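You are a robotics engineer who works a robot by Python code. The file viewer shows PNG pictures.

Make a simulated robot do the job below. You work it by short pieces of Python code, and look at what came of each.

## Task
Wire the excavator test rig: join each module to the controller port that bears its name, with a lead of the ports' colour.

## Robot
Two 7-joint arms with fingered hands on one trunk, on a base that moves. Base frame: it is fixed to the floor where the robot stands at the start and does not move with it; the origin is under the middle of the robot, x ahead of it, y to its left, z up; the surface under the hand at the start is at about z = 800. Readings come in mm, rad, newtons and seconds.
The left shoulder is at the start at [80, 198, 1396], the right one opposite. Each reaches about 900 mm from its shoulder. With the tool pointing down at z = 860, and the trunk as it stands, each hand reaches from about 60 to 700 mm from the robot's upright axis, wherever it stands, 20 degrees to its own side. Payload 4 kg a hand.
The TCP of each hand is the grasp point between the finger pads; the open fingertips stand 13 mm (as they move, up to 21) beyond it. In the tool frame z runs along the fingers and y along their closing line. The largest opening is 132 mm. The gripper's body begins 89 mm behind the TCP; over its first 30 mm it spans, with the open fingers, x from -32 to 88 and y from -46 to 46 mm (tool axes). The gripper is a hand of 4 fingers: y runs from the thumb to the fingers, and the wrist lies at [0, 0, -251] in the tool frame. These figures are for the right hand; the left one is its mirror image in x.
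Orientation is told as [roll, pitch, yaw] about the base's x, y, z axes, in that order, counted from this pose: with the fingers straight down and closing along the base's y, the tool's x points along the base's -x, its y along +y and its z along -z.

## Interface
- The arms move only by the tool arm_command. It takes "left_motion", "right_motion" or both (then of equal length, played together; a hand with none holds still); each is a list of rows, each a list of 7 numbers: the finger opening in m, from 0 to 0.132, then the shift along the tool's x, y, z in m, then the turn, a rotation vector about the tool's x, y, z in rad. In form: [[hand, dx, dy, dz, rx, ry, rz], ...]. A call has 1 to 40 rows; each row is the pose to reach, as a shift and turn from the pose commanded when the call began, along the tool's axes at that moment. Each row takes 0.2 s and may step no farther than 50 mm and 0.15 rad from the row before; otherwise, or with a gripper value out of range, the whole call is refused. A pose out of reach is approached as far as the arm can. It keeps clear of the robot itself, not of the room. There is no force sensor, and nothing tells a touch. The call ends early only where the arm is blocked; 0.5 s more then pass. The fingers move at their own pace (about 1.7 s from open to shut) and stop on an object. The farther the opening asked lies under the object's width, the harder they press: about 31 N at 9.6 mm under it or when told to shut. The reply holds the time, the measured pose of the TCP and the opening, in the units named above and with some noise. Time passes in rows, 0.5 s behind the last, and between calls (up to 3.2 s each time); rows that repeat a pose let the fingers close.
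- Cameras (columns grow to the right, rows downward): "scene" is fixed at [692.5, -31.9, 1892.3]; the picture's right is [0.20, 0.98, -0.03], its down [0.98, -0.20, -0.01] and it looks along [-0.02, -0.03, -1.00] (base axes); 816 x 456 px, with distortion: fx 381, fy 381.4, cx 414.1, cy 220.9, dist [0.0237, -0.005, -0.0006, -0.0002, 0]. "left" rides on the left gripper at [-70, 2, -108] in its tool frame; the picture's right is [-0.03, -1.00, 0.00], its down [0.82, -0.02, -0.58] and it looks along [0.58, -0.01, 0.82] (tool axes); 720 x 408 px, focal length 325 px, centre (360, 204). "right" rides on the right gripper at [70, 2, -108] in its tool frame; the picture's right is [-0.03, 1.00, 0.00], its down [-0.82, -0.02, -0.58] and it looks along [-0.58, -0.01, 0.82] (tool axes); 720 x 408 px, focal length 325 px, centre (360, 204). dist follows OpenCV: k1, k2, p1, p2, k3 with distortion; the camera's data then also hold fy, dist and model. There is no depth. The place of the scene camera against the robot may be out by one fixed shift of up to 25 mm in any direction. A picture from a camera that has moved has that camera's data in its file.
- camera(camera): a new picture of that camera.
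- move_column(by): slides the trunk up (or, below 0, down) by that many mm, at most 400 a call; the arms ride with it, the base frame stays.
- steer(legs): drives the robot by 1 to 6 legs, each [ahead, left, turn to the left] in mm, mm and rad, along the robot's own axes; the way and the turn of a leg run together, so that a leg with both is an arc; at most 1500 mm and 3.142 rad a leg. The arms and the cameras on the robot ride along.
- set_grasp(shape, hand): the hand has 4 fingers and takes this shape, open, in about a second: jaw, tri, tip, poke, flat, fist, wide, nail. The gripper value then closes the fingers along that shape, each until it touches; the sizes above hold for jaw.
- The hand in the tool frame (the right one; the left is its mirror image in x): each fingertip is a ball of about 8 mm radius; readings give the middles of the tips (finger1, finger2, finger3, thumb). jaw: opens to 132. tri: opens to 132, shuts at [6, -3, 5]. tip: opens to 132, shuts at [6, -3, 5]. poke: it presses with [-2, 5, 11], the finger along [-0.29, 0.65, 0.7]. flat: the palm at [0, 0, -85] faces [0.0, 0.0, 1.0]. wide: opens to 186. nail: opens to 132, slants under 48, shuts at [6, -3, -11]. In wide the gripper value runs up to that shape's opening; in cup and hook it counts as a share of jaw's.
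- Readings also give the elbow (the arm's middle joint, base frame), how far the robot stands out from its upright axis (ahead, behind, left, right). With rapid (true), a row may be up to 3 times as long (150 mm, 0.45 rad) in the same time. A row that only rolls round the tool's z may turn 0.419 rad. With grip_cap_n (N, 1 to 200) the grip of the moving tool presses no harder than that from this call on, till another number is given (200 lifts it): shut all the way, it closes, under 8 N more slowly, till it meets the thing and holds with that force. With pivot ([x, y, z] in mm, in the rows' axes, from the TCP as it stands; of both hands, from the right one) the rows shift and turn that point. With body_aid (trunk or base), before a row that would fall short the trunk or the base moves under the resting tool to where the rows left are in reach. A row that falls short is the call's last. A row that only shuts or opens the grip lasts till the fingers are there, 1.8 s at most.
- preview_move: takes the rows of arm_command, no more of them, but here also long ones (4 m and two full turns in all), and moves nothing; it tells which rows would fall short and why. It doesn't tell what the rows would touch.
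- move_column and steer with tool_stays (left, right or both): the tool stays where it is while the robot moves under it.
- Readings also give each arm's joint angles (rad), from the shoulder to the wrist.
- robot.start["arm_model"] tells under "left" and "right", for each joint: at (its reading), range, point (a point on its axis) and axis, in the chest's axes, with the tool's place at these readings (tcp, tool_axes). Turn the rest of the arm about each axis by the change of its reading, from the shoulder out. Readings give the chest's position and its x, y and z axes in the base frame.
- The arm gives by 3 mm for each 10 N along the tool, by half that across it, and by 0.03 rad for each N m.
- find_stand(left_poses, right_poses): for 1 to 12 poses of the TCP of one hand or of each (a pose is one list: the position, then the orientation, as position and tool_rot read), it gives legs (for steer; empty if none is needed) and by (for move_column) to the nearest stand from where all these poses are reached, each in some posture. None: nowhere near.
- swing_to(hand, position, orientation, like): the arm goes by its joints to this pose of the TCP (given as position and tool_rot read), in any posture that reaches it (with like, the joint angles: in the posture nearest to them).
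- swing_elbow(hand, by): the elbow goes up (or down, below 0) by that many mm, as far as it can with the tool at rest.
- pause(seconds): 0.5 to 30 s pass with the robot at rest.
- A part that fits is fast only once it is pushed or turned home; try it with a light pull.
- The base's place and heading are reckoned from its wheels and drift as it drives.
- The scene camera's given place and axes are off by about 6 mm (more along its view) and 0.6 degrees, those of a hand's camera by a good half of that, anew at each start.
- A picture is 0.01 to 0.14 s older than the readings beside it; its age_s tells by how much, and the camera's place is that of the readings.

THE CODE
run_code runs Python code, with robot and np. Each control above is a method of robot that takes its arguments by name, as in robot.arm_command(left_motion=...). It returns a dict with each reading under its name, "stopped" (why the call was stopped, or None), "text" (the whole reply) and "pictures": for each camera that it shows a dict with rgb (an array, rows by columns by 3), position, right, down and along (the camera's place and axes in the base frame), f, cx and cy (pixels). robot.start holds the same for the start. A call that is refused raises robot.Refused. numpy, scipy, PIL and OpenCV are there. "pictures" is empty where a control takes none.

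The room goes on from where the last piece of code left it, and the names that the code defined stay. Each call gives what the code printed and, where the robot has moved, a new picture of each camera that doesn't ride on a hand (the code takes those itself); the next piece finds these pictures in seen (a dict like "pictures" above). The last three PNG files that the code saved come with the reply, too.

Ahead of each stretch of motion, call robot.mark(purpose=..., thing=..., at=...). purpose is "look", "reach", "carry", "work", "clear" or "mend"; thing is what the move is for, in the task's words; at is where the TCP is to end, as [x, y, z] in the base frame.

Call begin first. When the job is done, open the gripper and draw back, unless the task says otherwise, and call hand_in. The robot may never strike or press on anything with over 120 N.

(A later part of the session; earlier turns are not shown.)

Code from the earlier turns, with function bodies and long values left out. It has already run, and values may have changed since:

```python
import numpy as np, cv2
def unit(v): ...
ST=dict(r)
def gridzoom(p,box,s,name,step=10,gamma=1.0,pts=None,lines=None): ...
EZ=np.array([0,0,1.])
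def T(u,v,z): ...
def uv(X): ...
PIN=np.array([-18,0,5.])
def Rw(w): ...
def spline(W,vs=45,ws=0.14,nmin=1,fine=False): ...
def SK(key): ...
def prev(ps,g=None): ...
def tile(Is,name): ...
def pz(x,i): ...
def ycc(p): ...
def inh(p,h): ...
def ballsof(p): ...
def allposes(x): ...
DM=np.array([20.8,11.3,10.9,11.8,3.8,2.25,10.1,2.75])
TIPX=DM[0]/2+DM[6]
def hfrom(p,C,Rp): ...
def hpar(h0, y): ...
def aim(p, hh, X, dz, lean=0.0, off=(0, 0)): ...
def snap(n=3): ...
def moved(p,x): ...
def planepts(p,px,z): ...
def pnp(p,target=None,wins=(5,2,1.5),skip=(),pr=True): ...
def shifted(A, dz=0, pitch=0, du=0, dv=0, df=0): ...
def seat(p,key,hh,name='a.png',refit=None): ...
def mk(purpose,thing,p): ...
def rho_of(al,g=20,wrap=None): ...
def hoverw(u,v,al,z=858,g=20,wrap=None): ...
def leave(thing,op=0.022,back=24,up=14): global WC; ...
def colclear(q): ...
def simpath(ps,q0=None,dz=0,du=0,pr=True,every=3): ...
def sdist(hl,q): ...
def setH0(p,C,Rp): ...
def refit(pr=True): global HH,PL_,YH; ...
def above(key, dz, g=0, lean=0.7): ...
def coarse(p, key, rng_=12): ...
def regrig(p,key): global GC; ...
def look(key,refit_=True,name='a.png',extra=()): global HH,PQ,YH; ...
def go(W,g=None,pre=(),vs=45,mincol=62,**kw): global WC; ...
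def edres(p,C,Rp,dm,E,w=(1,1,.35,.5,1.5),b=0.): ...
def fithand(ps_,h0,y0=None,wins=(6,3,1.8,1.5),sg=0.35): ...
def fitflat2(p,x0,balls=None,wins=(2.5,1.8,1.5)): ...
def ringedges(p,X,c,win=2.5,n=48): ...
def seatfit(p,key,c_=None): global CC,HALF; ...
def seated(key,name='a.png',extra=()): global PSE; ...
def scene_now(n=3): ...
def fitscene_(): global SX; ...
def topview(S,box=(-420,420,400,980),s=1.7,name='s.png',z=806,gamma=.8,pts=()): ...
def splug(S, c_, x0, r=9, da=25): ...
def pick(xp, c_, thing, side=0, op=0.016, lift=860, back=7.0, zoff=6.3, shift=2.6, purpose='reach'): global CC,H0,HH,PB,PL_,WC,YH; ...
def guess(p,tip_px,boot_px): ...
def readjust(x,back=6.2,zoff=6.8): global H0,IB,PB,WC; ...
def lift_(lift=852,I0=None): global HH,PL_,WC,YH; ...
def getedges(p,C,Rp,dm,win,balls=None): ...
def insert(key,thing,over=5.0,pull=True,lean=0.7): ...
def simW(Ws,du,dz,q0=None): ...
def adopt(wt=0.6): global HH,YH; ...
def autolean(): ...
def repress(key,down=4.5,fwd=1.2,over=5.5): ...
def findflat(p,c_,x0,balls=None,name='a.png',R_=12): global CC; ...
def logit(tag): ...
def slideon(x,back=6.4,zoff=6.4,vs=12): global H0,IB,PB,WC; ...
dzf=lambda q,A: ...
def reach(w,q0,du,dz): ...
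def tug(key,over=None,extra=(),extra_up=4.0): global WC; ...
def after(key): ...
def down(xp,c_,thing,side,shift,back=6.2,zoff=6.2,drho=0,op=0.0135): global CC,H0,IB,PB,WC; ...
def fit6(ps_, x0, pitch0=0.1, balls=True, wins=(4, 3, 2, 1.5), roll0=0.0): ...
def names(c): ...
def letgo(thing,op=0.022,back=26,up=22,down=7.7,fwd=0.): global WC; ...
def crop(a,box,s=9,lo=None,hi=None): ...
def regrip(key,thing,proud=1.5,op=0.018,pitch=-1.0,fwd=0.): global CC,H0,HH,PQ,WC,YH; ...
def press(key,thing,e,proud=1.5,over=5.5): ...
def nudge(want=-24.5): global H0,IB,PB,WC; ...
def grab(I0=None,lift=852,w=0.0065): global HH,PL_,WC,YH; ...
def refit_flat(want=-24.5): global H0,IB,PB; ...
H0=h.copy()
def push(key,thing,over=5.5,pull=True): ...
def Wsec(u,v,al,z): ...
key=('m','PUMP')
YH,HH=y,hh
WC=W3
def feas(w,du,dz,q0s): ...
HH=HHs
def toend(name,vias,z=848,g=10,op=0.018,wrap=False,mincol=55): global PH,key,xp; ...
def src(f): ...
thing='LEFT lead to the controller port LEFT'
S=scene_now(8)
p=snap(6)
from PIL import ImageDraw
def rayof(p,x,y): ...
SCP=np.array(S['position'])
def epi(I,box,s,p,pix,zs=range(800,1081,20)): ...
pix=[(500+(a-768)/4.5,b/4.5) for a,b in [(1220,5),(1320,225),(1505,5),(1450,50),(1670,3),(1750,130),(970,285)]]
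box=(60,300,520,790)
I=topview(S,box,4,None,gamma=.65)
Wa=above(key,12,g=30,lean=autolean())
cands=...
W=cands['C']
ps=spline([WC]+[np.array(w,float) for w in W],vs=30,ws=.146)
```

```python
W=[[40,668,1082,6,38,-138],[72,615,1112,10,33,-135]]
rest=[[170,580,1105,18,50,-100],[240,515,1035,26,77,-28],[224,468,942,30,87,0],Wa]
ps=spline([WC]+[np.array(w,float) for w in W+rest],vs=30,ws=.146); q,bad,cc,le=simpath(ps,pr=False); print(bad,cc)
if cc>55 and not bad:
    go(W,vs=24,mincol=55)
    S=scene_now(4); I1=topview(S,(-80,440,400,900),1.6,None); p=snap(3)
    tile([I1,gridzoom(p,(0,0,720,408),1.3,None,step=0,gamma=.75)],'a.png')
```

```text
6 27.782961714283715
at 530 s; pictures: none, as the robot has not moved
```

```python
simpath(ps,every=2)
print(robot.start['arm_model']['right'].keys() if isinstance(robot.start['arm_model']['right'],dict) else '')
am=robot.start['arm_model']['right']
try: print([j['range'] for j in am['joints']])
except Exception as ex: print(am)
```

```text
0 [ 0.93 -0.36  1.02  2.11  1.55  2.73 -0.16] dq 0.14 col 97 elb [-53. 390. 960.] wr [  32.  505. 1232.] 
2 [ 0.98 -0.81  1.64  1.85  1.55  2.84 -0.21] dq 0.26 col 64 elb [ -83.  353. 1024.] wr [  11.  494. 1281.] FAIL 5 0.02
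3 [ 0.91 -0.88  1.64  1.92  1.53  2.84 -0.2 ] dq 0.08 col 52 elb [ -90.  341. 1023.] wr [  13.  473. 1280.] FAIL 19 0.07
4 [ 0.8  -0.93  1.64  1.97  1.49  2.84 -0.2 ] dq 0.10 col 39 elb [ -95.  333. 1023.] wr [  21.  454. 1280.] FAIL 27 0.10
6 [ 0.59 -0.84  1.64  1.9   1.35  2.84 -0.36] dq 0.10 col 28 elb [ -80.  343. 1024.] wr [  56.  433. 1284.] FAIL 14 0.05
8 [ 0.43 -0.74  1.61  1.85  1.29  2.77 -0.5 ] dq 0.07 col 29 elb [ -63.  347. 1022.] wr [  82.  414. 1284.] 
10 [ 0.3  -0.65  1.43  1.94  1.35  2.57 -0.55] dq 0.10 col 40 elb [-58. 344. 999.] wr [  94.  392. 1262.] 
12 [ 0.19 -0.63  1.31  1.99  1.41  2.37 -0.59] dq 0.10 col 47 elb [-63. 338. 983.] wr [ 104.  371. 1238.] 
14 [ 0.09 -0.64  1.21  2.01  1.45  2.18 -0.64] dq 0.09 col 52 elb [-76. 333. 970.] wr [ 115.  352. 1210.] 
16 [ 0.01 -0.67  1.13  2.01  1.46  2.01 -0.69] dq 0.08 col 57 elb [-94. 331. 961.] wr [ 123.  333. 1178.] 
18 [-0.08 -0.72  1.06  2.    1.43  1.86 -0.74] dq 0.07 col 63 elb [-117.  333.  954.] wr [ 127.  313. 1140.] 
20 [-0.18 -0.78  0.99  1.97  1.36  1.76 -0.78] dq 0.05 col 73 elb [-144.  339.  951.] wr [ 122.  292. 1097.] 
22 [-0.3  -0.84  0.91  1.91  1.23  1.73 -0.8 ] dq 0.07 col 88 elb [-171.  354.  950.] wr [ 110.  267. 1040.] 
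24 [-0.41 -0.85  0.82  1.8   1.09  1.77 -0.75] dq 0.06 col 99 elb [-185.  369.  947.] wr [ 96. 247. 971.] 
26 [-0.46 -0.81  0.72  1.69  1.03  1.82 -0.59] dq 0.08 col 104 elb [-190.  377.  941.] wr [ 85. 242. 910.] 
27 [-0.47 -0.8   0.69  1.66  1.03  1.83 -0.55] dq 0.03 col 105 elb [-190.  378.  940.] wr [ 82. 241. 897.] 
dict_keys(['at', 'range', 'point', 'axis', 'slides', 'tcp', 'tool_axes'])
{'at': [0.12252, -0.61348, 1.22278, 1.45211, 1.84761, 2.8599, 0.15446], 'range': [[-1.8675, 1.8675], [-1.15192, 2.16421], [-0.45379, 1.65806], [0.03491, 2.56563], [-2.86234, 2.86234], [-2.86234, 2.86234], [-3.00197, 3.00197]], 'point': [[78.7, -197.3, 100.3], [78.8, -197.3, 0.2], [-17.1, -185.5, -137.2], [107.7, -200.9, -254.2], [210.1, -213.5, -239.9], [391.6, -235.8, -142.0], [391.8, -235.8, -212.0]], 'axis': [[0.0009, -0.0002, -1.0], [-0.1222, -0.9925, 0.0001], [-0.1222, -0.9925, 0.0001], [-0.1222, -0.9925, 0.0001], [0.8751, -0.1077, 0.4718], [0.8567, 0.1328, -0.4985], [0.002, 0.0002, -1.0]], 'slides': [False, False, False, False, False, False, False], 'tcp': [392.1, -235.8, -393.3], 'tool_axes': [[-1.0, 0.0005, -0.002], [0.0005, 1.0, 0.0002], [0.002, 0.0002, -1.0]]}
at 530 s; pictures: none, as the robot has not moved
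```

```python
def cordneed(w,name):
    R=Rw(np.array(w,float)); P=T(*w[:3]); B=P+R@np.array([42,0,0.]); top=SK(('m',name))+EZ*55; d=top-B; ang=np.arccos(np.clip(unit(d)@R[:,0],-1,1)); a2=np.arccos(np.clip(-unit(d)[2],-1,1))
    return round(float(np.linalg.norm(d)+18*(ang-np.sin(ang))+18*(a2-np.sin(a2))+42+25)),uv(B).round()
print(uv(SK(('m','LEFT'))),cordneed(WC,'LEFT'), cordneed([364,715,1070,20,52,-132],'BATTERY'), cordneed([224,811,808,10,0,-178],'LEFT'),cordneed([22,850,808,10,0,-178],'LAMP'))
for W in ([[25,685,1065,-12,48,-135],[-20,635,1065,-32,52,-125]],[[30,680,1070,-12,48,-130],[0,620,1075,-32,54,-115]]):
    rest=[[70,610,1085,-15,60,-100],[180,585,1070,8,66,-70],[245,520,1020,24,80,-20],[224,468,942,30,87,0],Wa]
    ps=spline([WC]+[np.array(w,float) for w in W+rest],vs=30,ws=.146); q,bad,cc,le=simpath(ps,pr=True,every=3); print(bad,cc,[cordneed(w,'LEFT') for w in W+rest])
```

```text
[187.559 556.189 832.389] (317, array([  46.,  683., 1033.])) (294, array([ 329.,  709., 1048.])) (315, array([215., 770., 808.])) (348, array([ 13., 809., 808.]))
0 [ 0.86 -0.31  0.93  2.15  1.51  2.64 -0.05] dq 0.09 col 99 elb [-49. 388. 951.] wr [  46.  500. 1220.] 
3 [ 0.7  -0.61  1.25  1.98  0.91  2.82  0.04] dq 0.22 col 58 elb [-72. 352. 976.] wr [  68.  471. 1223.] 
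6 [ 0.43 -0.9   1.46  1.9   0.77  2.75  0.01] dq 0.08 col 13 elb [-108.  326.  999.] wr [  92.  419. 1212.] 
9 [ 0.26 -0.85  1.43  1.88  0.9   2.55 -0.13] dq 0.07 col 21 elb [-101.  330.  995.] wr [ 112.  387. 1209.] 
12 [ 0.16 -0.8   1.36  1.87  1.14  2.31 -0.24] dq 0.09 col 34 elb [-98. 331. 987.] wr [ 125.  368. 1195.] 
15 [ 0.09 -0.8   1.3   1.87  1.34  2.06 -0.39] dq 0.07 col 41 elb [-105.  330.  980.] wr [ 132.  353. 1173.] 
18 [-0.   -0.83  1.26  1.82  1.39  1.87 -0.55] dq 0.06 col 51 elb [-119.  331.  977.] wr [ 142.  330. 1140.] 
21 [-0.13 -0.9   1.21  1.76  1.34  1.72 -0.68] dq 0.05 col 68 elb [-142.  337.  974.] wr [ 140.  299. 1090.] 
24 [-0.35 -1.    1.1   1.69  1.15  1.72 -0.72] dq 0.08 col 93 elb [-181.  362.  973.] wr [ 106.  256. 1005.] 
27 [-0.46 -0.95  0.95  1.52  1.03  1.82 -0.52] dq 0.07 col 104 elb [-187.  376.  961.] wr [ 84. 242. 910.] 
28 [-0.47 -0.93  0.92  1.5   1.02  1.82 -0.49] dq 0.03 col 104 elb [-187.  376.  959.] wr [ 82. 241. 897.] 
0 11.188191387870122 [(342, array([   0.,  659., 1043.])), (363, array([ -41.,  604., 1046.])), (338, array([  31.,  596., 1079.])), (296, array([ 142.,  596., 1083.])), (280, array([ 235.,  532., 1059.])), (232, array([225., 470., 984.])), (187, array([211., 464., 913.]))]
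0 [ 0.86 -0.33  0.95  2.14  1.49  2.64 -0.07] dq 0.11 col 97 elb [-49. 387. 952.] wr [  47.  498. 1222.] 
3 [ 0.57 -0.8   1.46  1.85  0.8   2.84 -0.01] dq 0.22 col 31 elb [ -87.  337. 1000.] wr [  87.  450. 1227.] 
6 [ 0.34 -0.97  1.56  1.82  0.81  2.67 -0.02] dq 0.10 col 5 elb [-112.  326. 1013.] wr [ 107.  403. 1214.] 
9 [ 0.21 -0.9   1.46  1.85  1.05  2.41 -0.11] dq 0.08 col 23 elb [-108.  329.  999.] wr [ 116.  378. 1204.] 
12 [ 0.14 -0.86  1.4   1.83  1.27  2.17 -0.24] dq 0.08 col 33 elb [-107.  330.  992.] wr [ 128.  363. 1188.] 
15 [ 0.06 -0.88  1.37  1.81  1.39  1.96 -0.4 ] dq 0.07 col 43 elb [-117.  330.  988.] wr [ 136.  345. 1162.] 
18 [-0.05 -0.92  1.33  1.74  1.39  1.79 -0.56] dq 0.05 col 57 elb [-131.  333.  986.] wr [ 144.  320. 1124.] 
21 [-0.2  -1.01  1.27  1.69  1.29  1.68 -0.66] dq 0.06 col 77 elb [-160.  344.  984.] wr [ 131.  285. 1064.] 
24 [-0.41 -1.06  1.14  1.58  1.09  1.76 -0.64] dq 0.06 col 99 elb [-186.  370.  980.] wr [ 96. 247. 971.] 
27 [-0.47 -0.98  1.01  1.43  1.02  1.82 -0.46] dq 0.03 col 104 elb [-185.  375.  967.] wr [ 82. 241. 897.] 
0 0.0 [(344, array([   2.,  656., 1050.])), (361, array([ -27.,  591., 1061.])), (338, array([  31.,  596., 1079.])), (296, array([ 142.,  596., 1083.])), (280, array([ 235.,  532., 1059.])), (232, array([225., 470., 984.])), (187, array([211., 464., 913.]))]
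at 530 s; pictures: none, as the robot has not moved
```

```python
import itertools,time
t0=time.time(); res=[]
for (u_,v_,z_),g_,b_,r_ in itertools.product([(20,690,1060),(0,680,1040),(10,650,1060),(-15,650,1030),(30,630,1080),(0,620,1040)],(-15,5,25,45),(38,52),(-135,-170)):
    w=np.array([u_,v_,z_,g_,b_,r_],float); ps=spline([WC,w],vs=45,ws=.2); q,bad,cc,le=simpath(ps,pr=False); n_,B=cordneed(w,'LEFT')
    if not bad and cc>50: res.append((w,cc,n_,B,np.degrees(np.arctan2(187-B[0],B[1]-556)),q))
for r_ in sorted(res,key=lambda r:-r[4]): print(r_[0],round(r_[1]),r_[2],r_[3],round(r_[4]),r_[5].round(2))
print(time.time()-t0)
```

```text
0.  620. 1040.   25.   52. -135.] 99 353 [ -35.  616. 1017.] 75 [ 1.6  -0.96  0.94  2.53  2.83  2.03 -0.16]
[  30.  630. 1080.   25.   38. -170.] 85 325 [  10.  604. 1055.] 75 [ 1.22 -0.91  1.53  2.1   1.93  2.84  0.08]
[ -15.  650. 1030.  -15.   38. -135.] 61 347 [ -38.  620. 1012.] 74 [ 0.93 -0.79  1.34  2.04  1.29  2.84 -0.  ]
[ -15.  650. 1030.    5.   38. -170.] 89 327 [ -25.  618. 1005.] 74 [ 1.16 -0.68  1.12  2.26  1.64  2.84  0.27]
[  30.  630. 1080.    5.   52. -170.] 72 309 [  21.  605. 1047.] 74 [ 0.69 -0.48  0.89  2.47  1.24  2.78  0.39]
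[   0.  620. 1040.   45.   38. -135.] 101 365 [ -38.  624. 1022.] 73 [ 1.74 -0.91  1.45  2.03  2.47  2.84 -1.02]
[  30.  630. 1080.   45.   38. -170.] 102 335 [   2.  612. 1055.] 73 [ 1.55 -0.95  1.64  1.94  2.37  2.84 -0.28]
[ -15.  650. 1030.  -15.   38. -170.] 57 314 [ -14.  617. 1005.] 73 [ 0.89 -0.78  1.34  2.02  1.26  2.84  0.64]
[ -15.  650. 1030.  -15.   52. -135.] 71 348 [ -39.  625. 1007.] 73 [ 0.74 -0.51  0.75  2.41  1.26  2.55  0.23]
[ -15.  650. 1030.   25.   38. -170.] 102 341 [ -35.  624. 1005.] 73 [ 1.53 -0.68  1.14  2.24  2.14  2.84 -0.07]
[  30.  630. 1080.    5.   52. -135.] 64 341 [  -1.  614. 1057.] 73 [ 0.75 -0.59  0.99  2.43  1.42  2.65 -0.1 ]
[  30.  630. 1080.   25.   52. -170.] 100 317 [  13.  610. 1047.] 73 [ 1.26 -0.57  0.9   2.55  2.19  2.59  0.3 ]
[ -15.  650. 1030.    5.   38. -135.] 91 363 [ -47.  629. 1012.] 73 [ 1.22 -0.68  1.14  2.25  1.68  2.84 -0.37]
[ -15.  650. 1030.    5.   52. -170.] 77 325 [-24. 625. 997.] 72 [ 1.05 -0.73  0.76  2.55  2.08  2.11  0.9 ]
[ -15.  650. 1030.   45.   38. -170.] 109 355 [ -43.  632. 1005.] 72 [ 1.77 -0.79  1.37  1.97  2.49  2.83 -0.43]
[  10.  650. 1060.    5.   38. -170.] 70 320 [  -0.  618. 1035.] 72 [ 1.03 -0.79  1.41  2.07  1.55  2.84  0.34]
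[ -15.  650. 1030.    5.   52. -135.] 85 361 [ -46.  634. 1007.] 71 [ 1.14 -0.73  0.78  2.55  2.14  2.12  0.23]
[  30.  630. 1080.   25.   38. -135.] 91 355 [  -7.  621. 1062.] 71 [ 1.28 -0.9   1.56  2.06  1.98  2.83 -0.55]
[ -15.  650. 1030.  -15.   52. -170.] 85 314 [-15. 624. 997.] 71 [ 0.69 -0.38  0.6   2.47  1.14  2.64  0.74]
[ -15.  650. 1030.   25.   52. -170.] 107 336 [-32. 630. 997.] 71 [ 1.65 -0.73  0.79  2.52  2.81  2.13  0.39]
[  30.  630. 1080.   45.   52. -170.] 107 325 [   7.  617. 1047.] 71 [ 1.74 -0.46  0.91  2.4   2.7   2.82 -0.12]
[  10.  650. 1060.  -15.   52. -135.] 62 339 [ -14.  625. 1037.] 71 [ 0.65 -0.55  1.01  2.22  1.07  2.68  0.12]
[  10.  650. 1060.   25.   38. -170.] 98 333 [ -10.  624. 1035.] 71 [ 1.38 -0.78  1.38  2.11  2.04  2.84  0.01]
[  10.  650. 1060.    5.   38. -135.] 76 354 [ -22.  629. 1042.] 71 [ 1.09 -0.79  1.42  2.07  1.6   2.84 -0.3 ]
[ -15.  650. 1030.   25.   38. -135.] 101 376 [ -52.  641. 1012.] 70 [ 1.57 -0.67  1.17  2.2   2.16  2.84 -0.7 ]
[  30.  630. 1080.   25.   52. -135.] 97 349 [  -5.  626. 1057.] 70 [ 1.34 -0.5   0.88  2.54  2.15  2.72 -0.43]
[  10.  650. 1060.   45.   38. -170.] 106 345 [ -18.  632. 1035.] 70 [ 1.65 -0.84  1.54  1.9   2.43  2.83 -0.34]
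[  10.  650. 1060.    5.   52. -170.] 86 317 [   1.  625. 1027.] 70 [ 0.89 -0.45  0.73  2.55  1.6   2.58  0.53]
[  10.  650. 1060.    5.   52. -135.] 88 351 [ -21.  634. 1037.] 69 [ 0.97 -0.48  0.78  2.53  1.68  2.55 -0.08]
[ -15.  650. 1030.   25.   52. -135.] 105 371 [ -50.  646. 1007.] 69 [ 1.7  -0.68  0.79  2.5   2.81  2.2  -0.28]
[  10.  650. 1060.   25.   52. -170.] 105 327 [  -7.  630. 1027.] 69 [ 1.46 -0.54  0.79  2.55  2.47  2.45  0.34]
[  10.  650. 1060.  -15.   52. -170.] 77 308 [  10.  624. 1027.] 69 [ 0.61 -0.41  0.87  2.27  0.93  2.79  0.6 ]
[  10.  650. 1060.   25.   38. -135.] 99 366 [ -27.  641. 1042.] 68 [ 1.43 -0.77  1.4   2.07  2.07  2.84 -0.63]
[  10.  650. 1060.   45.   52. -170.] 112 336 [ -13.  637. 1027.] 68 [ 1.83 -0.29  0.68  2.44  2.75  2.84 -0.18]
[ -15.  650. 1030.   45.   38. -135.] 103 384 [ -53.  654. 1012.] 68 [ 1.78 -0.76  1.39  1.91  2.49  2.84 -1.05]
[  10.  650. 1060.   25.   52. -135.] 105 361 [ -25.  646. 1037.] 67 [ 1.52 -0.45  0.75  2.55  2.43  2.56 -0.36]
[  30.  630. 1080.   45.   52. -135.] 102 354 [  -4.  638. 1057.] 67 [ 1.76 -0.43  0.94  2.35  2.69  2.84 -0.76]
[   0.  680. 1040.  -15.   38. -135.] 72 346 [ -23.  650. 1022.] 66 [ 0.96 -0.67  1.39  1.87  1.31  2.84 -0.02]
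[  10.  650. 1060.   45.   38. -135.] 102 374 [ -28.  654. 1042.] 65 [ 1.67 -0.81  1.56  1.84  2.43  2.84 -0.97]
[   0.  680. 1040.    5.   38. -170.] 94 327 [ -10.  648. 1015.] 65 [ 1.15 -0.59  1.2   2.09  1.64  2.84  0.27]
[   0.  680. 1040.  -15.   52. -135.] 86 347 [ -24.  655. 1017.] 65 [ 0.8  -0.4   0.79  2.29  1.3   2.55  0.19]
[   0.  680. 1040.    5.   38. -135.] 97 362 [ -32.  659. 1022.] 65 [ 1.2  -0.59  1.21  2.08  1.67  2.84 -0.36]
[   0.  680. 1040.   25.   38. -170.] 105 341 [ -20.  654. 1015.] 65 [ 1.46 -0.59  1.2   2.09  2.09  2.83 -0.03]
[  10.  650. 1060.   45.   52. -135.] 104 367 [ -24.  658. 1037.] 64 [ 1.84 -0.31  0.75  2.37  2.78  2.81 -0.78]
[   0.  680. 1040.  -15.   38. -170.] 70 315 [   1.  647. 1015.] 64 [ 0.92 -0.65  1.38  1.86  1.28  2.84  0.61]
[   0.  680. 1040.   45.   38. -170.] 111 354 [ -28.  662. 1015.] 64 [ 1.68 -0.64  1.38  1.85  2.45  2.83 -0.36]
[   0.  680. 1040.    5.   52. -135.] 102 361 [ -31.  664. 1017.] 64 [ 1.13 -0.37  0.6   2.55  1.93  2.42 -0.01]
[   0.  680. 1040.    5.   52. -170.] 102 326 [  -9.  655. 1007.] 63 [ 1.06 -0.38  0.59  2.55  1.89  2.4   0.65]
[   0.  680. 1040.   25.   52. -170.] 111 337 [ -17.  660. 1007.] 63 [ 1.54 -0.39  0.61  2.53  2.58  2.38  0.34]
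[   0.  680. 1040.   25.   38. -135.] 107 376 [ -37.  671. 1022.] 63 [ 1.5  -0.57  1.22  2.05  2.11  2.84 -0.67]
[   0.  680. 1040.  -15.   52. -170.] 101 316 [  -0.  654. 1007.] 62 [ 0.76 -0.27  0.63  2.36  1.19  2.64  0.71]
[   0.  680. 1040.   45.   52. -170.] 117 347 [ -23.  667. 1007.] 62 [ 1.84 -0.11  0.41  2.48  2.83  2.74 -0.14]
[   0.  680. 1040.   25.   52. -135.] 112 372 [ -35.  676. 1017.] 62 [ 1.59 -0.3   0.55  2.54  2.55  2.47 -0.34]
[  20.  690. 1060.  -15.   38. -135.] 69 343 [  -3.  660. 1042.] 61 [ 0.91 -0.66  1.54  1.69  1.29  2.83  0.02]
[  20.  690. 1060.    5.   38. -135.] 92 358 [ -12.  669. 1042.] 60 [ 1.13 -0.59  1.37  1.92  1.62  2.84 -0.33]
[   0.  680. 1040.   45.   38. -135.] 104 386 [ -38.  684. 1022.] 60 [ 1.7  -0.61  1.39  1.8   2.45  2.84 -0.99]
[  20.  690. 1060.  -15.   52. -135.] 89 343 [  -4.  665. 1037.] 60 [ 0.76 -0.37  0.92  2.15  1.22  2.61  0.13]
[  20.  690. 1060.    5.   38. -170.] 88 325 [  10.  658. 1035.] 60 [ 1.08 -0.59  1.36  1.93  1.59  2.84  0.31]
[  20.  690. 1060.   25.   38. -170.] 105 338 [  -0.  664. 1035.] 60 [ 1.37 -0.59  1.34  1.96  2.03  2.83  0.02]
[  20.  690. 1060.   45.   38. -170.] 110 351 [  -8.  672. 1035.] 59 [ 1.6  -0.61  1.47  1.76  2.4   2.83 -0.3 ]
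[  20.  690. 1060.    5.   52. -135.] 102 357 [ -11.  674. 1037.] 59 [ 1.05 -0.34  0.75  2.41  1.78  2.52 -0.08]
[   0.  680. 1040.   45.   52. -135.] 106 380 [ -34.  688. 1017.] 59 [ 1.85 -0.12  0.49  2.4   2.84  2.72 -0.74]
[  20.  690. 1060.  -15.   38. -170.] 68 314 [  21.  657. 1035.] 59 [ 0.88 -0.64  1.53  1.68  1.26  2.84  0.64]
[  20.  690. 1060.   25.   38. -135.] 106 372 [ -17.  681. 1042.] 59 [ 1.41 -0.57  1.35  1.92  2.05  2.84 -0.62]
[  20.  690. 1060.    5.   52. -170.] 104 323 [  11.  665. 1027.] 58 [ 0.99 -0.23  0.6   2.49  1.64  2.62  0.45]
[  20.  690. 1060.   25.   52. -170.] 111 333 [   3.  670. 1027.] 58 [ 1.42 -0.19  0.54  2.55  2.28  2.66  0.21]
[  20.  690. 1060.   45.   52. -170.] 116 343 [  -3.  677. 1027.] 58 [ 1.74 -0.07  0.51  2.42  2.71  2.8  -0.11]
[  20.  690. 1060.   25.   52. -135.] 111 368 [ -15.  686. 1037.] 57 [ 1.47 -0.26  0.67  2.46  2.38  2.58 -0.36]
[  20.  690. 1060.  -15.   52. -170.] 103 314 [  20.  664. 1027.] 57 [ 0.73 -0.23  0.76  2.22  1.1   2.7   0.63]
[  20.  690. 1060.   45.   38. -135.] 105 382 [ -18.  694. 1042.] 56 [ 1.61 -0.57  1.47  1.71  2.4   2.84 -0.93]
[  20.  690. 1060.   45.   52. -135.] 107 377 [ -14.  698. 1037.] 55 [ 1.75 -0.16  0.67  2.29  2.79  2.71 -0.68]
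14.253660440444946
at 530 s; pictures: none, as the robot has not moved
```

```python
w=[-12,660,1042,8,45,-156]; print(cordneed(w,'LEFT'))
go([[30,686,1052,7,47,-145],w],vs=20,mincol=55)
S=scene_now(4); I1=topview(S,(-80,440,400,900),1.6,None); p=snap(3)
tile([I1,gridzoom(p,(0,0,720,408),1.3,None,step=0,gamma=.75)],'a.png')
```

```text
(346, array([ -33.,  636., 1015.]))
t 532.2 pinch [ -11.1  660.7 1043.5] err [0.9 0.6 1.6] [0.    0.006 0.001] q [1.216, -0.494, 0.866, 2.431, 1.782, 2.747, 0.038] zc 1229.0 p1 [ 11.4   3.5 -11.8   5.1] p2 [ 6.7 -5.6]
at 532 s; pictures: scene, a.png
```

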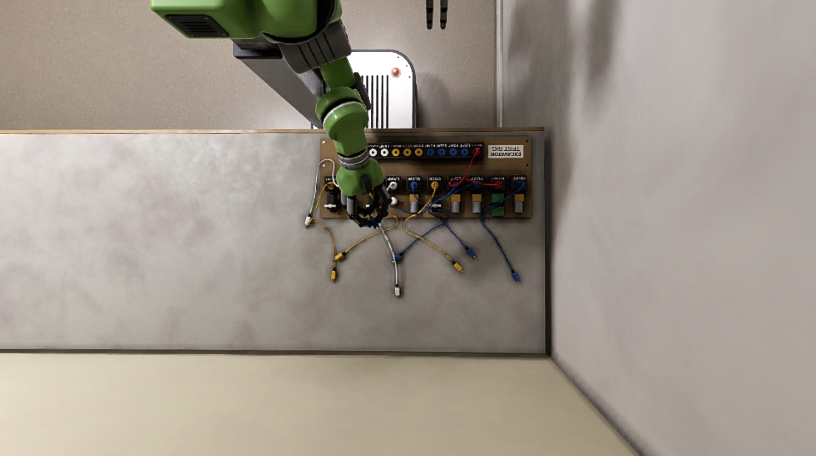

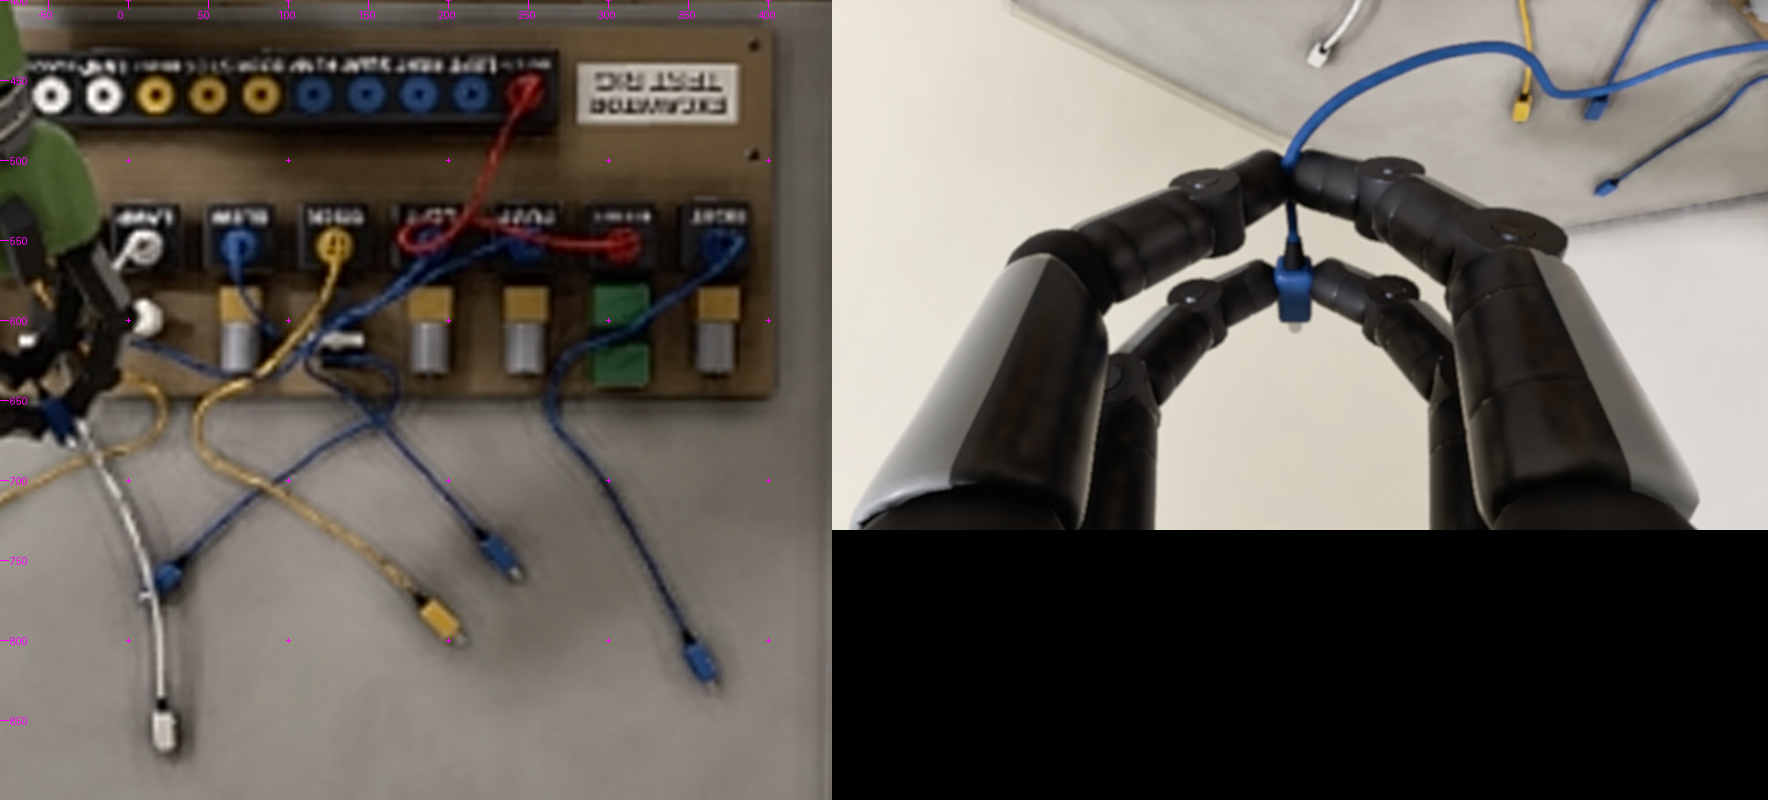

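```python
S=scene_now(12); topview(S,(-20,260,520,720),5,'a.png',gamma=.6)
```

```text
at 532 s; pictures: a.png
```

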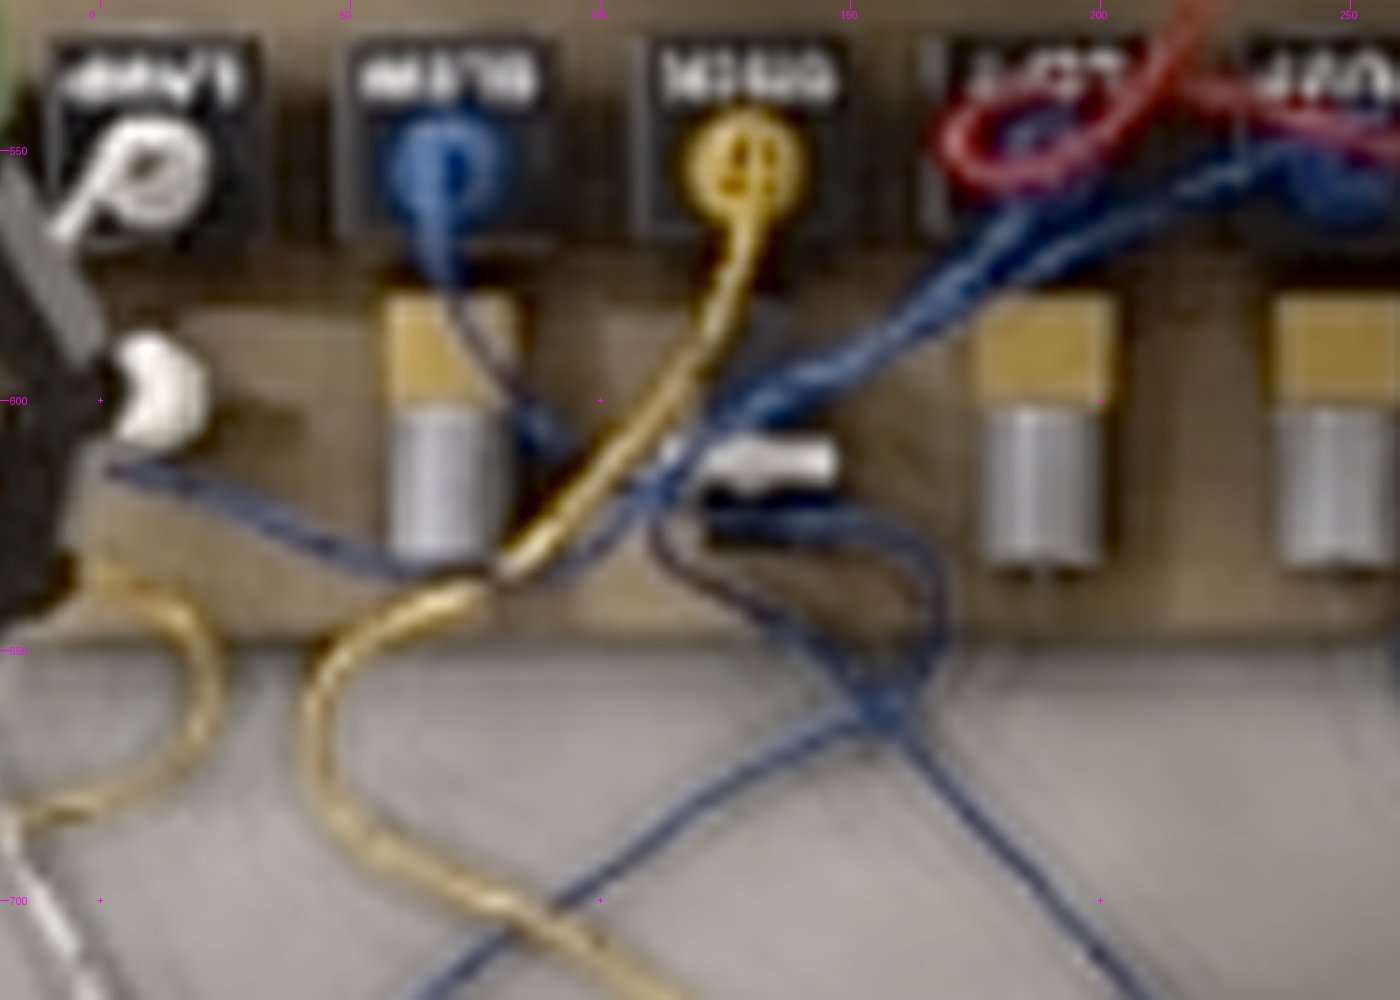

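```python
Wa=above(key,12,g=30,lean=autolean())
W=[[65,668,1085,10,52,-135],[170,635,1095,16,64,-90],[240,545,1045,25,80,-28],[226,472,950,30,87,0],Wa]
ps=spline([WC]+[np.array(w,float) for w in W],vs=30,ws=.146); q,bad,cc,le=simpath(ps,pr=False); print(bad,cc,le,[cordneed(w,'LEFT')[0] for w in W])
if not bad and cc>55:
    go(W,vs=30,mincol=55); e=look(key)
```

```text
0 65.86280189370116 925.4480663405105 [332, 319, 298, 238, 187]
t 537.9 pinch [211.1 463.4 870.9] err [1.1 0.6 0.2] [-0.002  0.002  0.002] q [-0.461, -0.689, 0.487, 1.782, 1.03, 1.826, -0.583] zc 1232.5 p1 [ 11.4   3.5 -11.8   5.1] p2 [ 5.1 -7.1]
pnp d [0.23 0.39 1.08] rot [0.    0.005 0.   ] {'mSLEW': (30, np.float64(-0.03)), 'mPUMP': (45, np.float64(-0.09)), 'cBOOM': (15, np.float64(-0.17)), 'cRIGHT': (48, np.float64(-0.19)), 'cLEFT': (48, np.float64(-0.19)), 'cBATTERY': (22, np.float64(-0.03))} med 0.10
refit [-0.84 -0.27 -0.54] [-0.5  1.2 -3.2] tip moves [ 0.39  0.11 -0.34]
tip-socket [ 1.45  0.82 13.27] axis [ 1.4 -1. ]
at 538 s; pictures: scene, a.png
```

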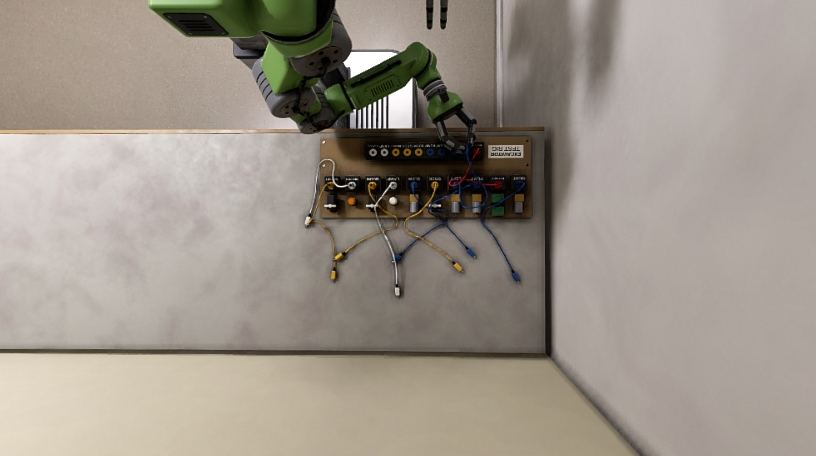

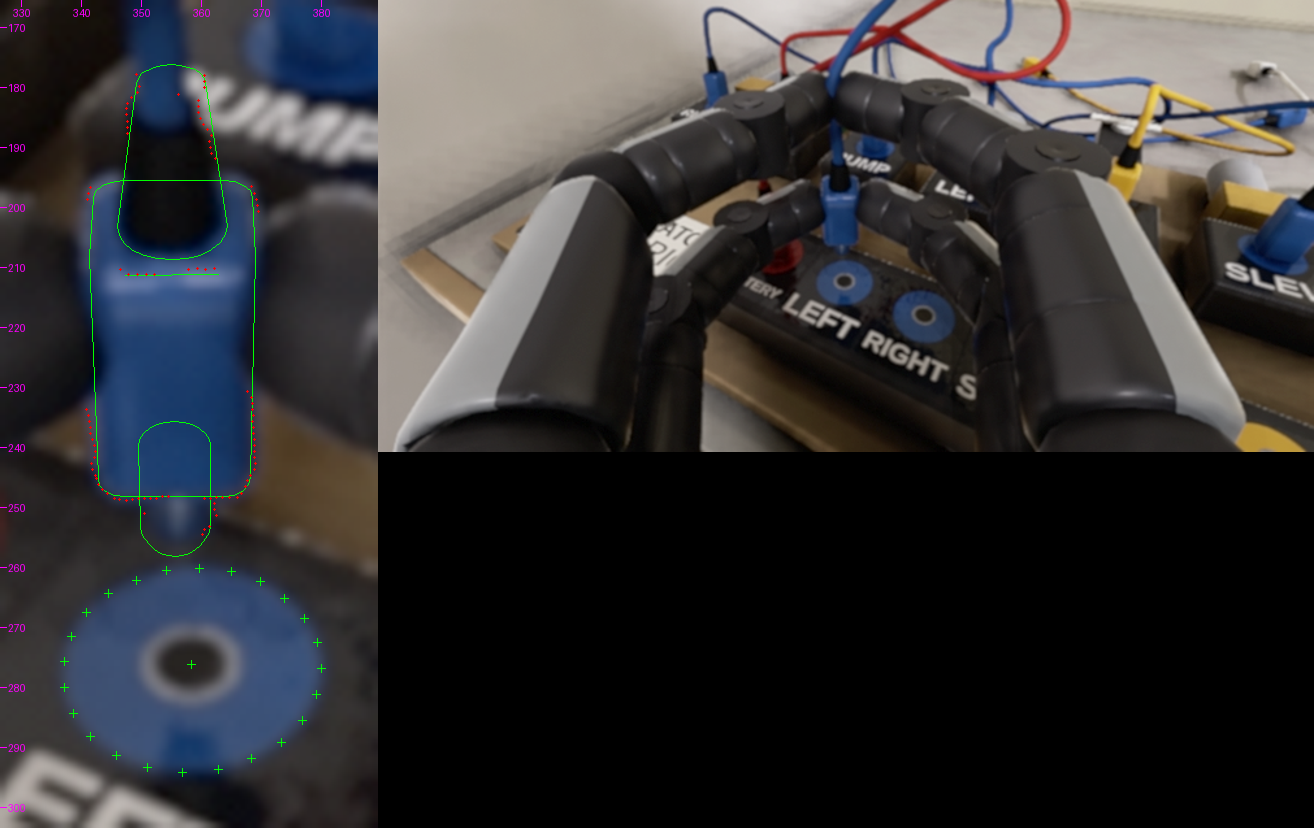

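```python
adopt(0.5); insert(key,thing,over=6.0,lean=autolean())
```

```text
t 539.0 pinch [210.5 463.6 861. ] err [1.4 2.2 1.3] [-0.002 -0.005  0.004] q [-0.464, -0.677, 0.473, 1.751, 1.021, 1.831, -0.571] zc 1232.5 p1 [ 11.4   3.5 -11.8   5.1] p2 [ 5.1 -7.1]
pnp d [ 0.27 -0.41  0.38] rot [ 0.001  0.005 -0.   ] {'mSLEW': (27, np.float64(-0.0)), 'mRIGHT': (21, np.float64(-0.13)), 'cBOOM': (20, np.float64(-0.1)), 'cRIGHT': (41, np.float64(-0.19)), 'cLEFT': (40, np.float64(-0.21))} med 0.12
tip-socket [0.26 0.46 2.85] axis [-0.1 -0.4]
t 540.7 pinch [209.2 460.4 851. ] err [ 0.3 -0.7  9.4] [0.001 0.011 0.005] q [-0.466, -0.661, 0.459, 1.726, 1.031, 1.822, -0.543] zc 1231.5 p1 [ 9.6  4.8 -9.2  4. ] p2 [ 2.4 -5.1]
hand: tip if no slip [ 0.59 -1.99 -6.31]  boot 0.35 front 2.00 rings 6
t 541.7 pinch [209.3 462.3 853.4] err [ 0.6  1.4 -0.6] [ 0.001 -0.006  0.002] q [-0.468, -0.679, 0.473, 1.749, 1.044, 1.831, -0.569] zc 1231.2 p1 [ 10.8   4.8 -10.7   5.4] p2 [ 3.4 -6.2]
hand: tip if no slip [-0.26 -1.21 -4.38]  boot 2.26 front 1.75 rings 6
push gave 8.9, pull gives -1.5
at 542 s; pictures: scene, a.png
```

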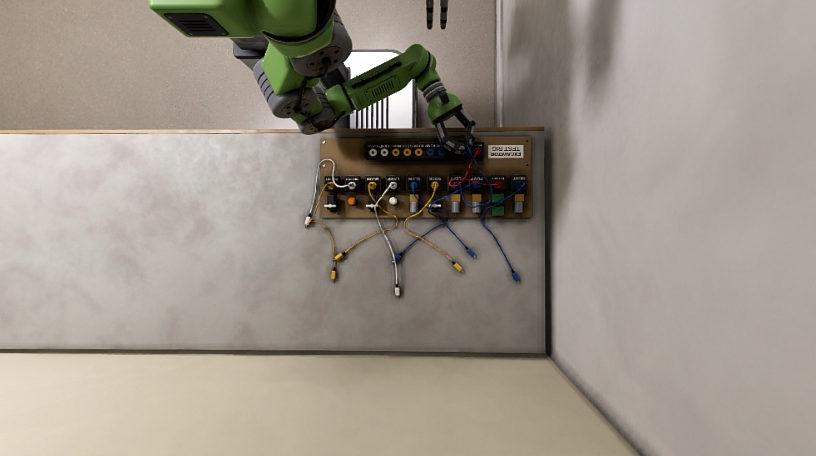

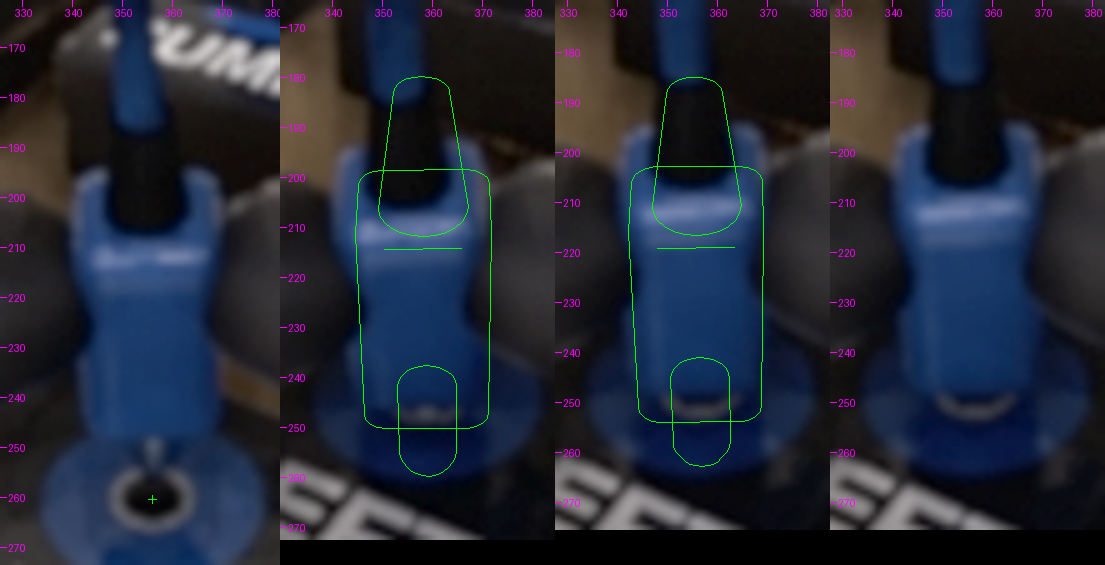

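```python
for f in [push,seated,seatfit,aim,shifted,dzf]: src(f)
p=snap(6); gridzoom(p,(180,90,520,340),4,'a.png',step=0,gamma=.6); print(HH,H0,YH,TIPX)
```

```text
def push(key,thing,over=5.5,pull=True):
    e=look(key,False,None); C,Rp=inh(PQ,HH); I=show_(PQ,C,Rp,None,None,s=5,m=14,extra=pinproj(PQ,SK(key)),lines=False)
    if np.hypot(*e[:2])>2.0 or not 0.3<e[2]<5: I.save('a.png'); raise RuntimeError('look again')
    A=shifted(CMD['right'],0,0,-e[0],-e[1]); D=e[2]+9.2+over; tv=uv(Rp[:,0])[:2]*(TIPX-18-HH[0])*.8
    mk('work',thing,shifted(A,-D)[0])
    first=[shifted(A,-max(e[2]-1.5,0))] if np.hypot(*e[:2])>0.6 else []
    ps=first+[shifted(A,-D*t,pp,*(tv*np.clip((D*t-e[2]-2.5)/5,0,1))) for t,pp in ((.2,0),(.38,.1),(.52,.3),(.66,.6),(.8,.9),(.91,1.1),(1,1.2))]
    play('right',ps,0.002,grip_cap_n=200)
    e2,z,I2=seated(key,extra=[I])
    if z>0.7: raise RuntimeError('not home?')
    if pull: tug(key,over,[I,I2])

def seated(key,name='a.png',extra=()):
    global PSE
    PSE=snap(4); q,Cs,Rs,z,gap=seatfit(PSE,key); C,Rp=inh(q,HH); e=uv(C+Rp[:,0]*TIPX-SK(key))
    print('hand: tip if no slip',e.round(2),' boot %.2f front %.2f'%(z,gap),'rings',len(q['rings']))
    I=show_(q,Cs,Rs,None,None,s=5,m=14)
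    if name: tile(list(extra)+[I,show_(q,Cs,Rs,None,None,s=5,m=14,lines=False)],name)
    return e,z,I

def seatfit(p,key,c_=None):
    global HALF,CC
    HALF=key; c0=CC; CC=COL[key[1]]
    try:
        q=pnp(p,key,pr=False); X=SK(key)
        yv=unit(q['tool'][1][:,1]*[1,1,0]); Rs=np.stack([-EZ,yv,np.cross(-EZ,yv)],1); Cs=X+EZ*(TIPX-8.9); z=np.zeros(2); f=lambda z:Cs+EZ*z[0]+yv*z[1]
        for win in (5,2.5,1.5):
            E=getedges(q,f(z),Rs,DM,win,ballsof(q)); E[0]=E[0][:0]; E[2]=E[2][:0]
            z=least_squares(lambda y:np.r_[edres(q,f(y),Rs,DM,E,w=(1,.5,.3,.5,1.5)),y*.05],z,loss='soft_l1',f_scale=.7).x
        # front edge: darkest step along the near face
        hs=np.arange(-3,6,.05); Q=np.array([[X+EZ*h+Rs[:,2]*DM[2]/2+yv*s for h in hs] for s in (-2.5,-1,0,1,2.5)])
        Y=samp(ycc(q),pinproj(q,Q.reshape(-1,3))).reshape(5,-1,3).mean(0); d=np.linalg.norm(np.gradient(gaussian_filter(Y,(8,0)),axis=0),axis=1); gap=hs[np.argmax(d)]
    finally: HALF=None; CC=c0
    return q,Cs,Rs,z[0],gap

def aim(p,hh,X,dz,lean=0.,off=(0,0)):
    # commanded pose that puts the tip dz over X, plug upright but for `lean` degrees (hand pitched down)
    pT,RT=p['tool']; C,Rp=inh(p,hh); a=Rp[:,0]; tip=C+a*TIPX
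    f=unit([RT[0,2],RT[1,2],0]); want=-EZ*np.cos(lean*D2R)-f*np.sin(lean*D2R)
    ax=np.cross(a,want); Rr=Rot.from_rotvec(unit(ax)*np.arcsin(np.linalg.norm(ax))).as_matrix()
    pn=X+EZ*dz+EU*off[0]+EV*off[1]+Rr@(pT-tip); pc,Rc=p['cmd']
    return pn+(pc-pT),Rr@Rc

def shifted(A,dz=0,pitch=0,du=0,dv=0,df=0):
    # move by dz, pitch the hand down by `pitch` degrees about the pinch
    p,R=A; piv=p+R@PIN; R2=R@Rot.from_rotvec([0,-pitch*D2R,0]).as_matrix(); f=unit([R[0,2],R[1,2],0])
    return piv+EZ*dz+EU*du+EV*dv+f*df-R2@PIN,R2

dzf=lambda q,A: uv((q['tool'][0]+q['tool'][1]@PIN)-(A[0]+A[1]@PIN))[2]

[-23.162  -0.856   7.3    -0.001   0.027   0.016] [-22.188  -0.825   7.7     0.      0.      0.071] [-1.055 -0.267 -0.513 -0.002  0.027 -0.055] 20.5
at 542 s; pictures: a.png
```

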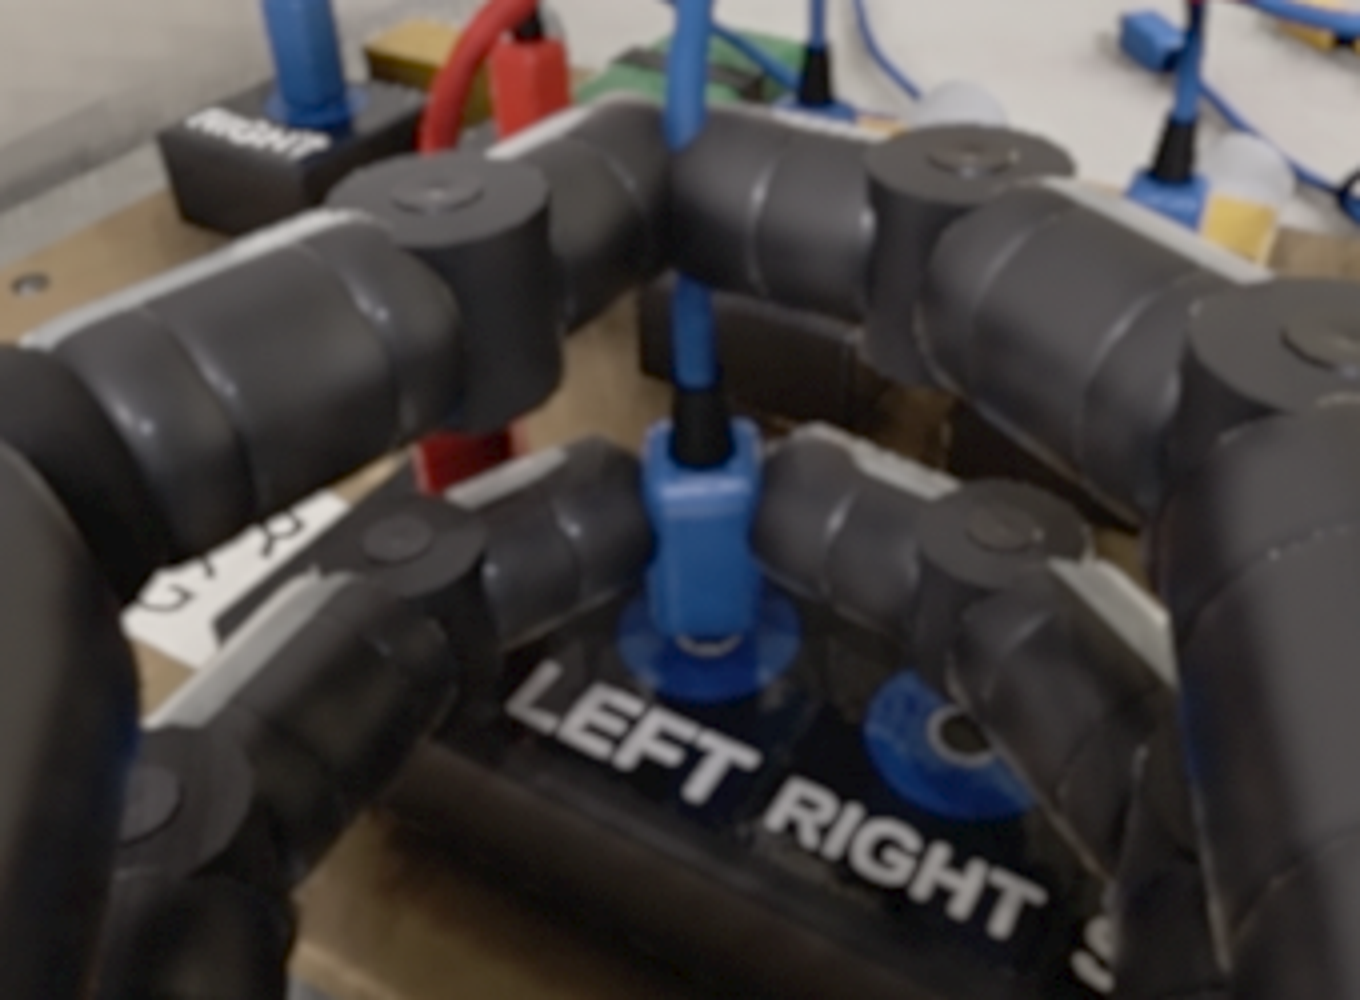

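```python
print(PIN,uv(SK(key)),uv(SK(('c','BATTERY'))),DM,WC); print({k:v for k,v in ST.items() if 'right' in k})
S=scene_now(6); I1=topview(S,(60,320,330,520),3.2,None,z=845,gamma=.55)
tile([I1,gridzoom(p,(360,150,720,408),2.6,None,step=0,gamma=.45)],'a.png')
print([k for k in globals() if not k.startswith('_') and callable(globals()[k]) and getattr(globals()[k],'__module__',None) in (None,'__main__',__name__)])
```

```text
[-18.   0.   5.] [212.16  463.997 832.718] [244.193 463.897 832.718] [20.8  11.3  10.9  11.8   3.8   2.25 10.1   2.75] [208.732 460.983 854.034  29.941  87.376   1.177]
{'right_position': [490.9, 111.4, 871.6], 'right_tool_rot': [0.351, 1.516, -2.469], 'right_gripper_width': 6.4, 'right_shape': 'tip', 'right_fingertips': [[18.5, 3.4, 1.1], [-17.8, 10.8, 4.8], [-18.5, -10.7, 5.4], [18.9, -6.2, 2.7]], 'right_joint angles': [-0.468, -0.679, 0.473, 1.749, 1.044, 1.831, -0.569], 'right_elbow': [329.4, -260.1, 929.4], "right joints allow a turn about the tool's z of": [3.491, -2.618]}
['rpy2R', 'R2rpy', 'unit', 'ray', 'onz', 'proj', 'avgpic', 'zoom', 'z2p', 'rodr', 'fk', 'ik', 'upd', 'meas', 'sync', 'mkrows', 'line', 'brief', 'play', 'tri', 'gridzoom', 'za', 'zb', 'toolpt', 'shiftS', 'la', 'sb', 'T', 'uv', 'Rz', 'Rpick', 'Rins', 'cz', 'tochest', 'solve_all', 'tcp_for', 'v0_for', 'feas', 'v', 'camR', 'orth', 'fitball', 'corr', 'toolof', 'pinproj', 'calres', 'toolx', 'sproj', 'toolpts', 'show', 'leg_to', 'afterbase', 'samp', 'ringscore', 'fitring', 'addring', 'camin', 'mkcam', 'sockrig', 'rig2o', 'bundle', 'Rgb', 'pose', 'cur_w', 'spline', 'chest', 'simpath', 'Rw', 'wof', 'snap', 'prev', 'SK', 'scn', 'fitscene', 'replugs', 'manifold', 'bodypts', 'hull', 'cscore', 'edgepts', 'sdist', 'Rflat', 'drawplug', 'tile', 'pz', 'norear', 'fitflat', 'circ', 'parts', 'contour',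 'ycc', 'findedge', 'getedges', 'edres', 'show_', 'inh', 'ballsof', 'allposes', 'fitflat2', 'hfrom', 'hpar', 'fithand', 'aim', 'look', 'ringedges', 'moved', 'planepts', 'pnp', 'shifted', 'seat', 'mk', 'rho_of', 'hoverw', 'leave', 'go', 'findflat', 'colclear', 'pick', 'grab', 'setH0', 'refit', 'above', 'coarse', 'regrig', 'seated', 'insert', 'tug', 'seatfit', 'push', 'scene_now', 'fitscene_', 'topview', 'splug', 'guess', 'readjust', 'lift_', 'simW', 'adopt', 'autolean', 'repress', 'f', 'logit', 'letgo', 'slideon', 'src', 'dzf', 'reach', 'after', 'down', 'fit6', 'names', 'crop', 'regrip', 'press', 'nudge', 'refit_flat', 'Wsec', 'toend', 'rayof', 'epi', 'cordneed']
at 542 s; pictures: a.png
```

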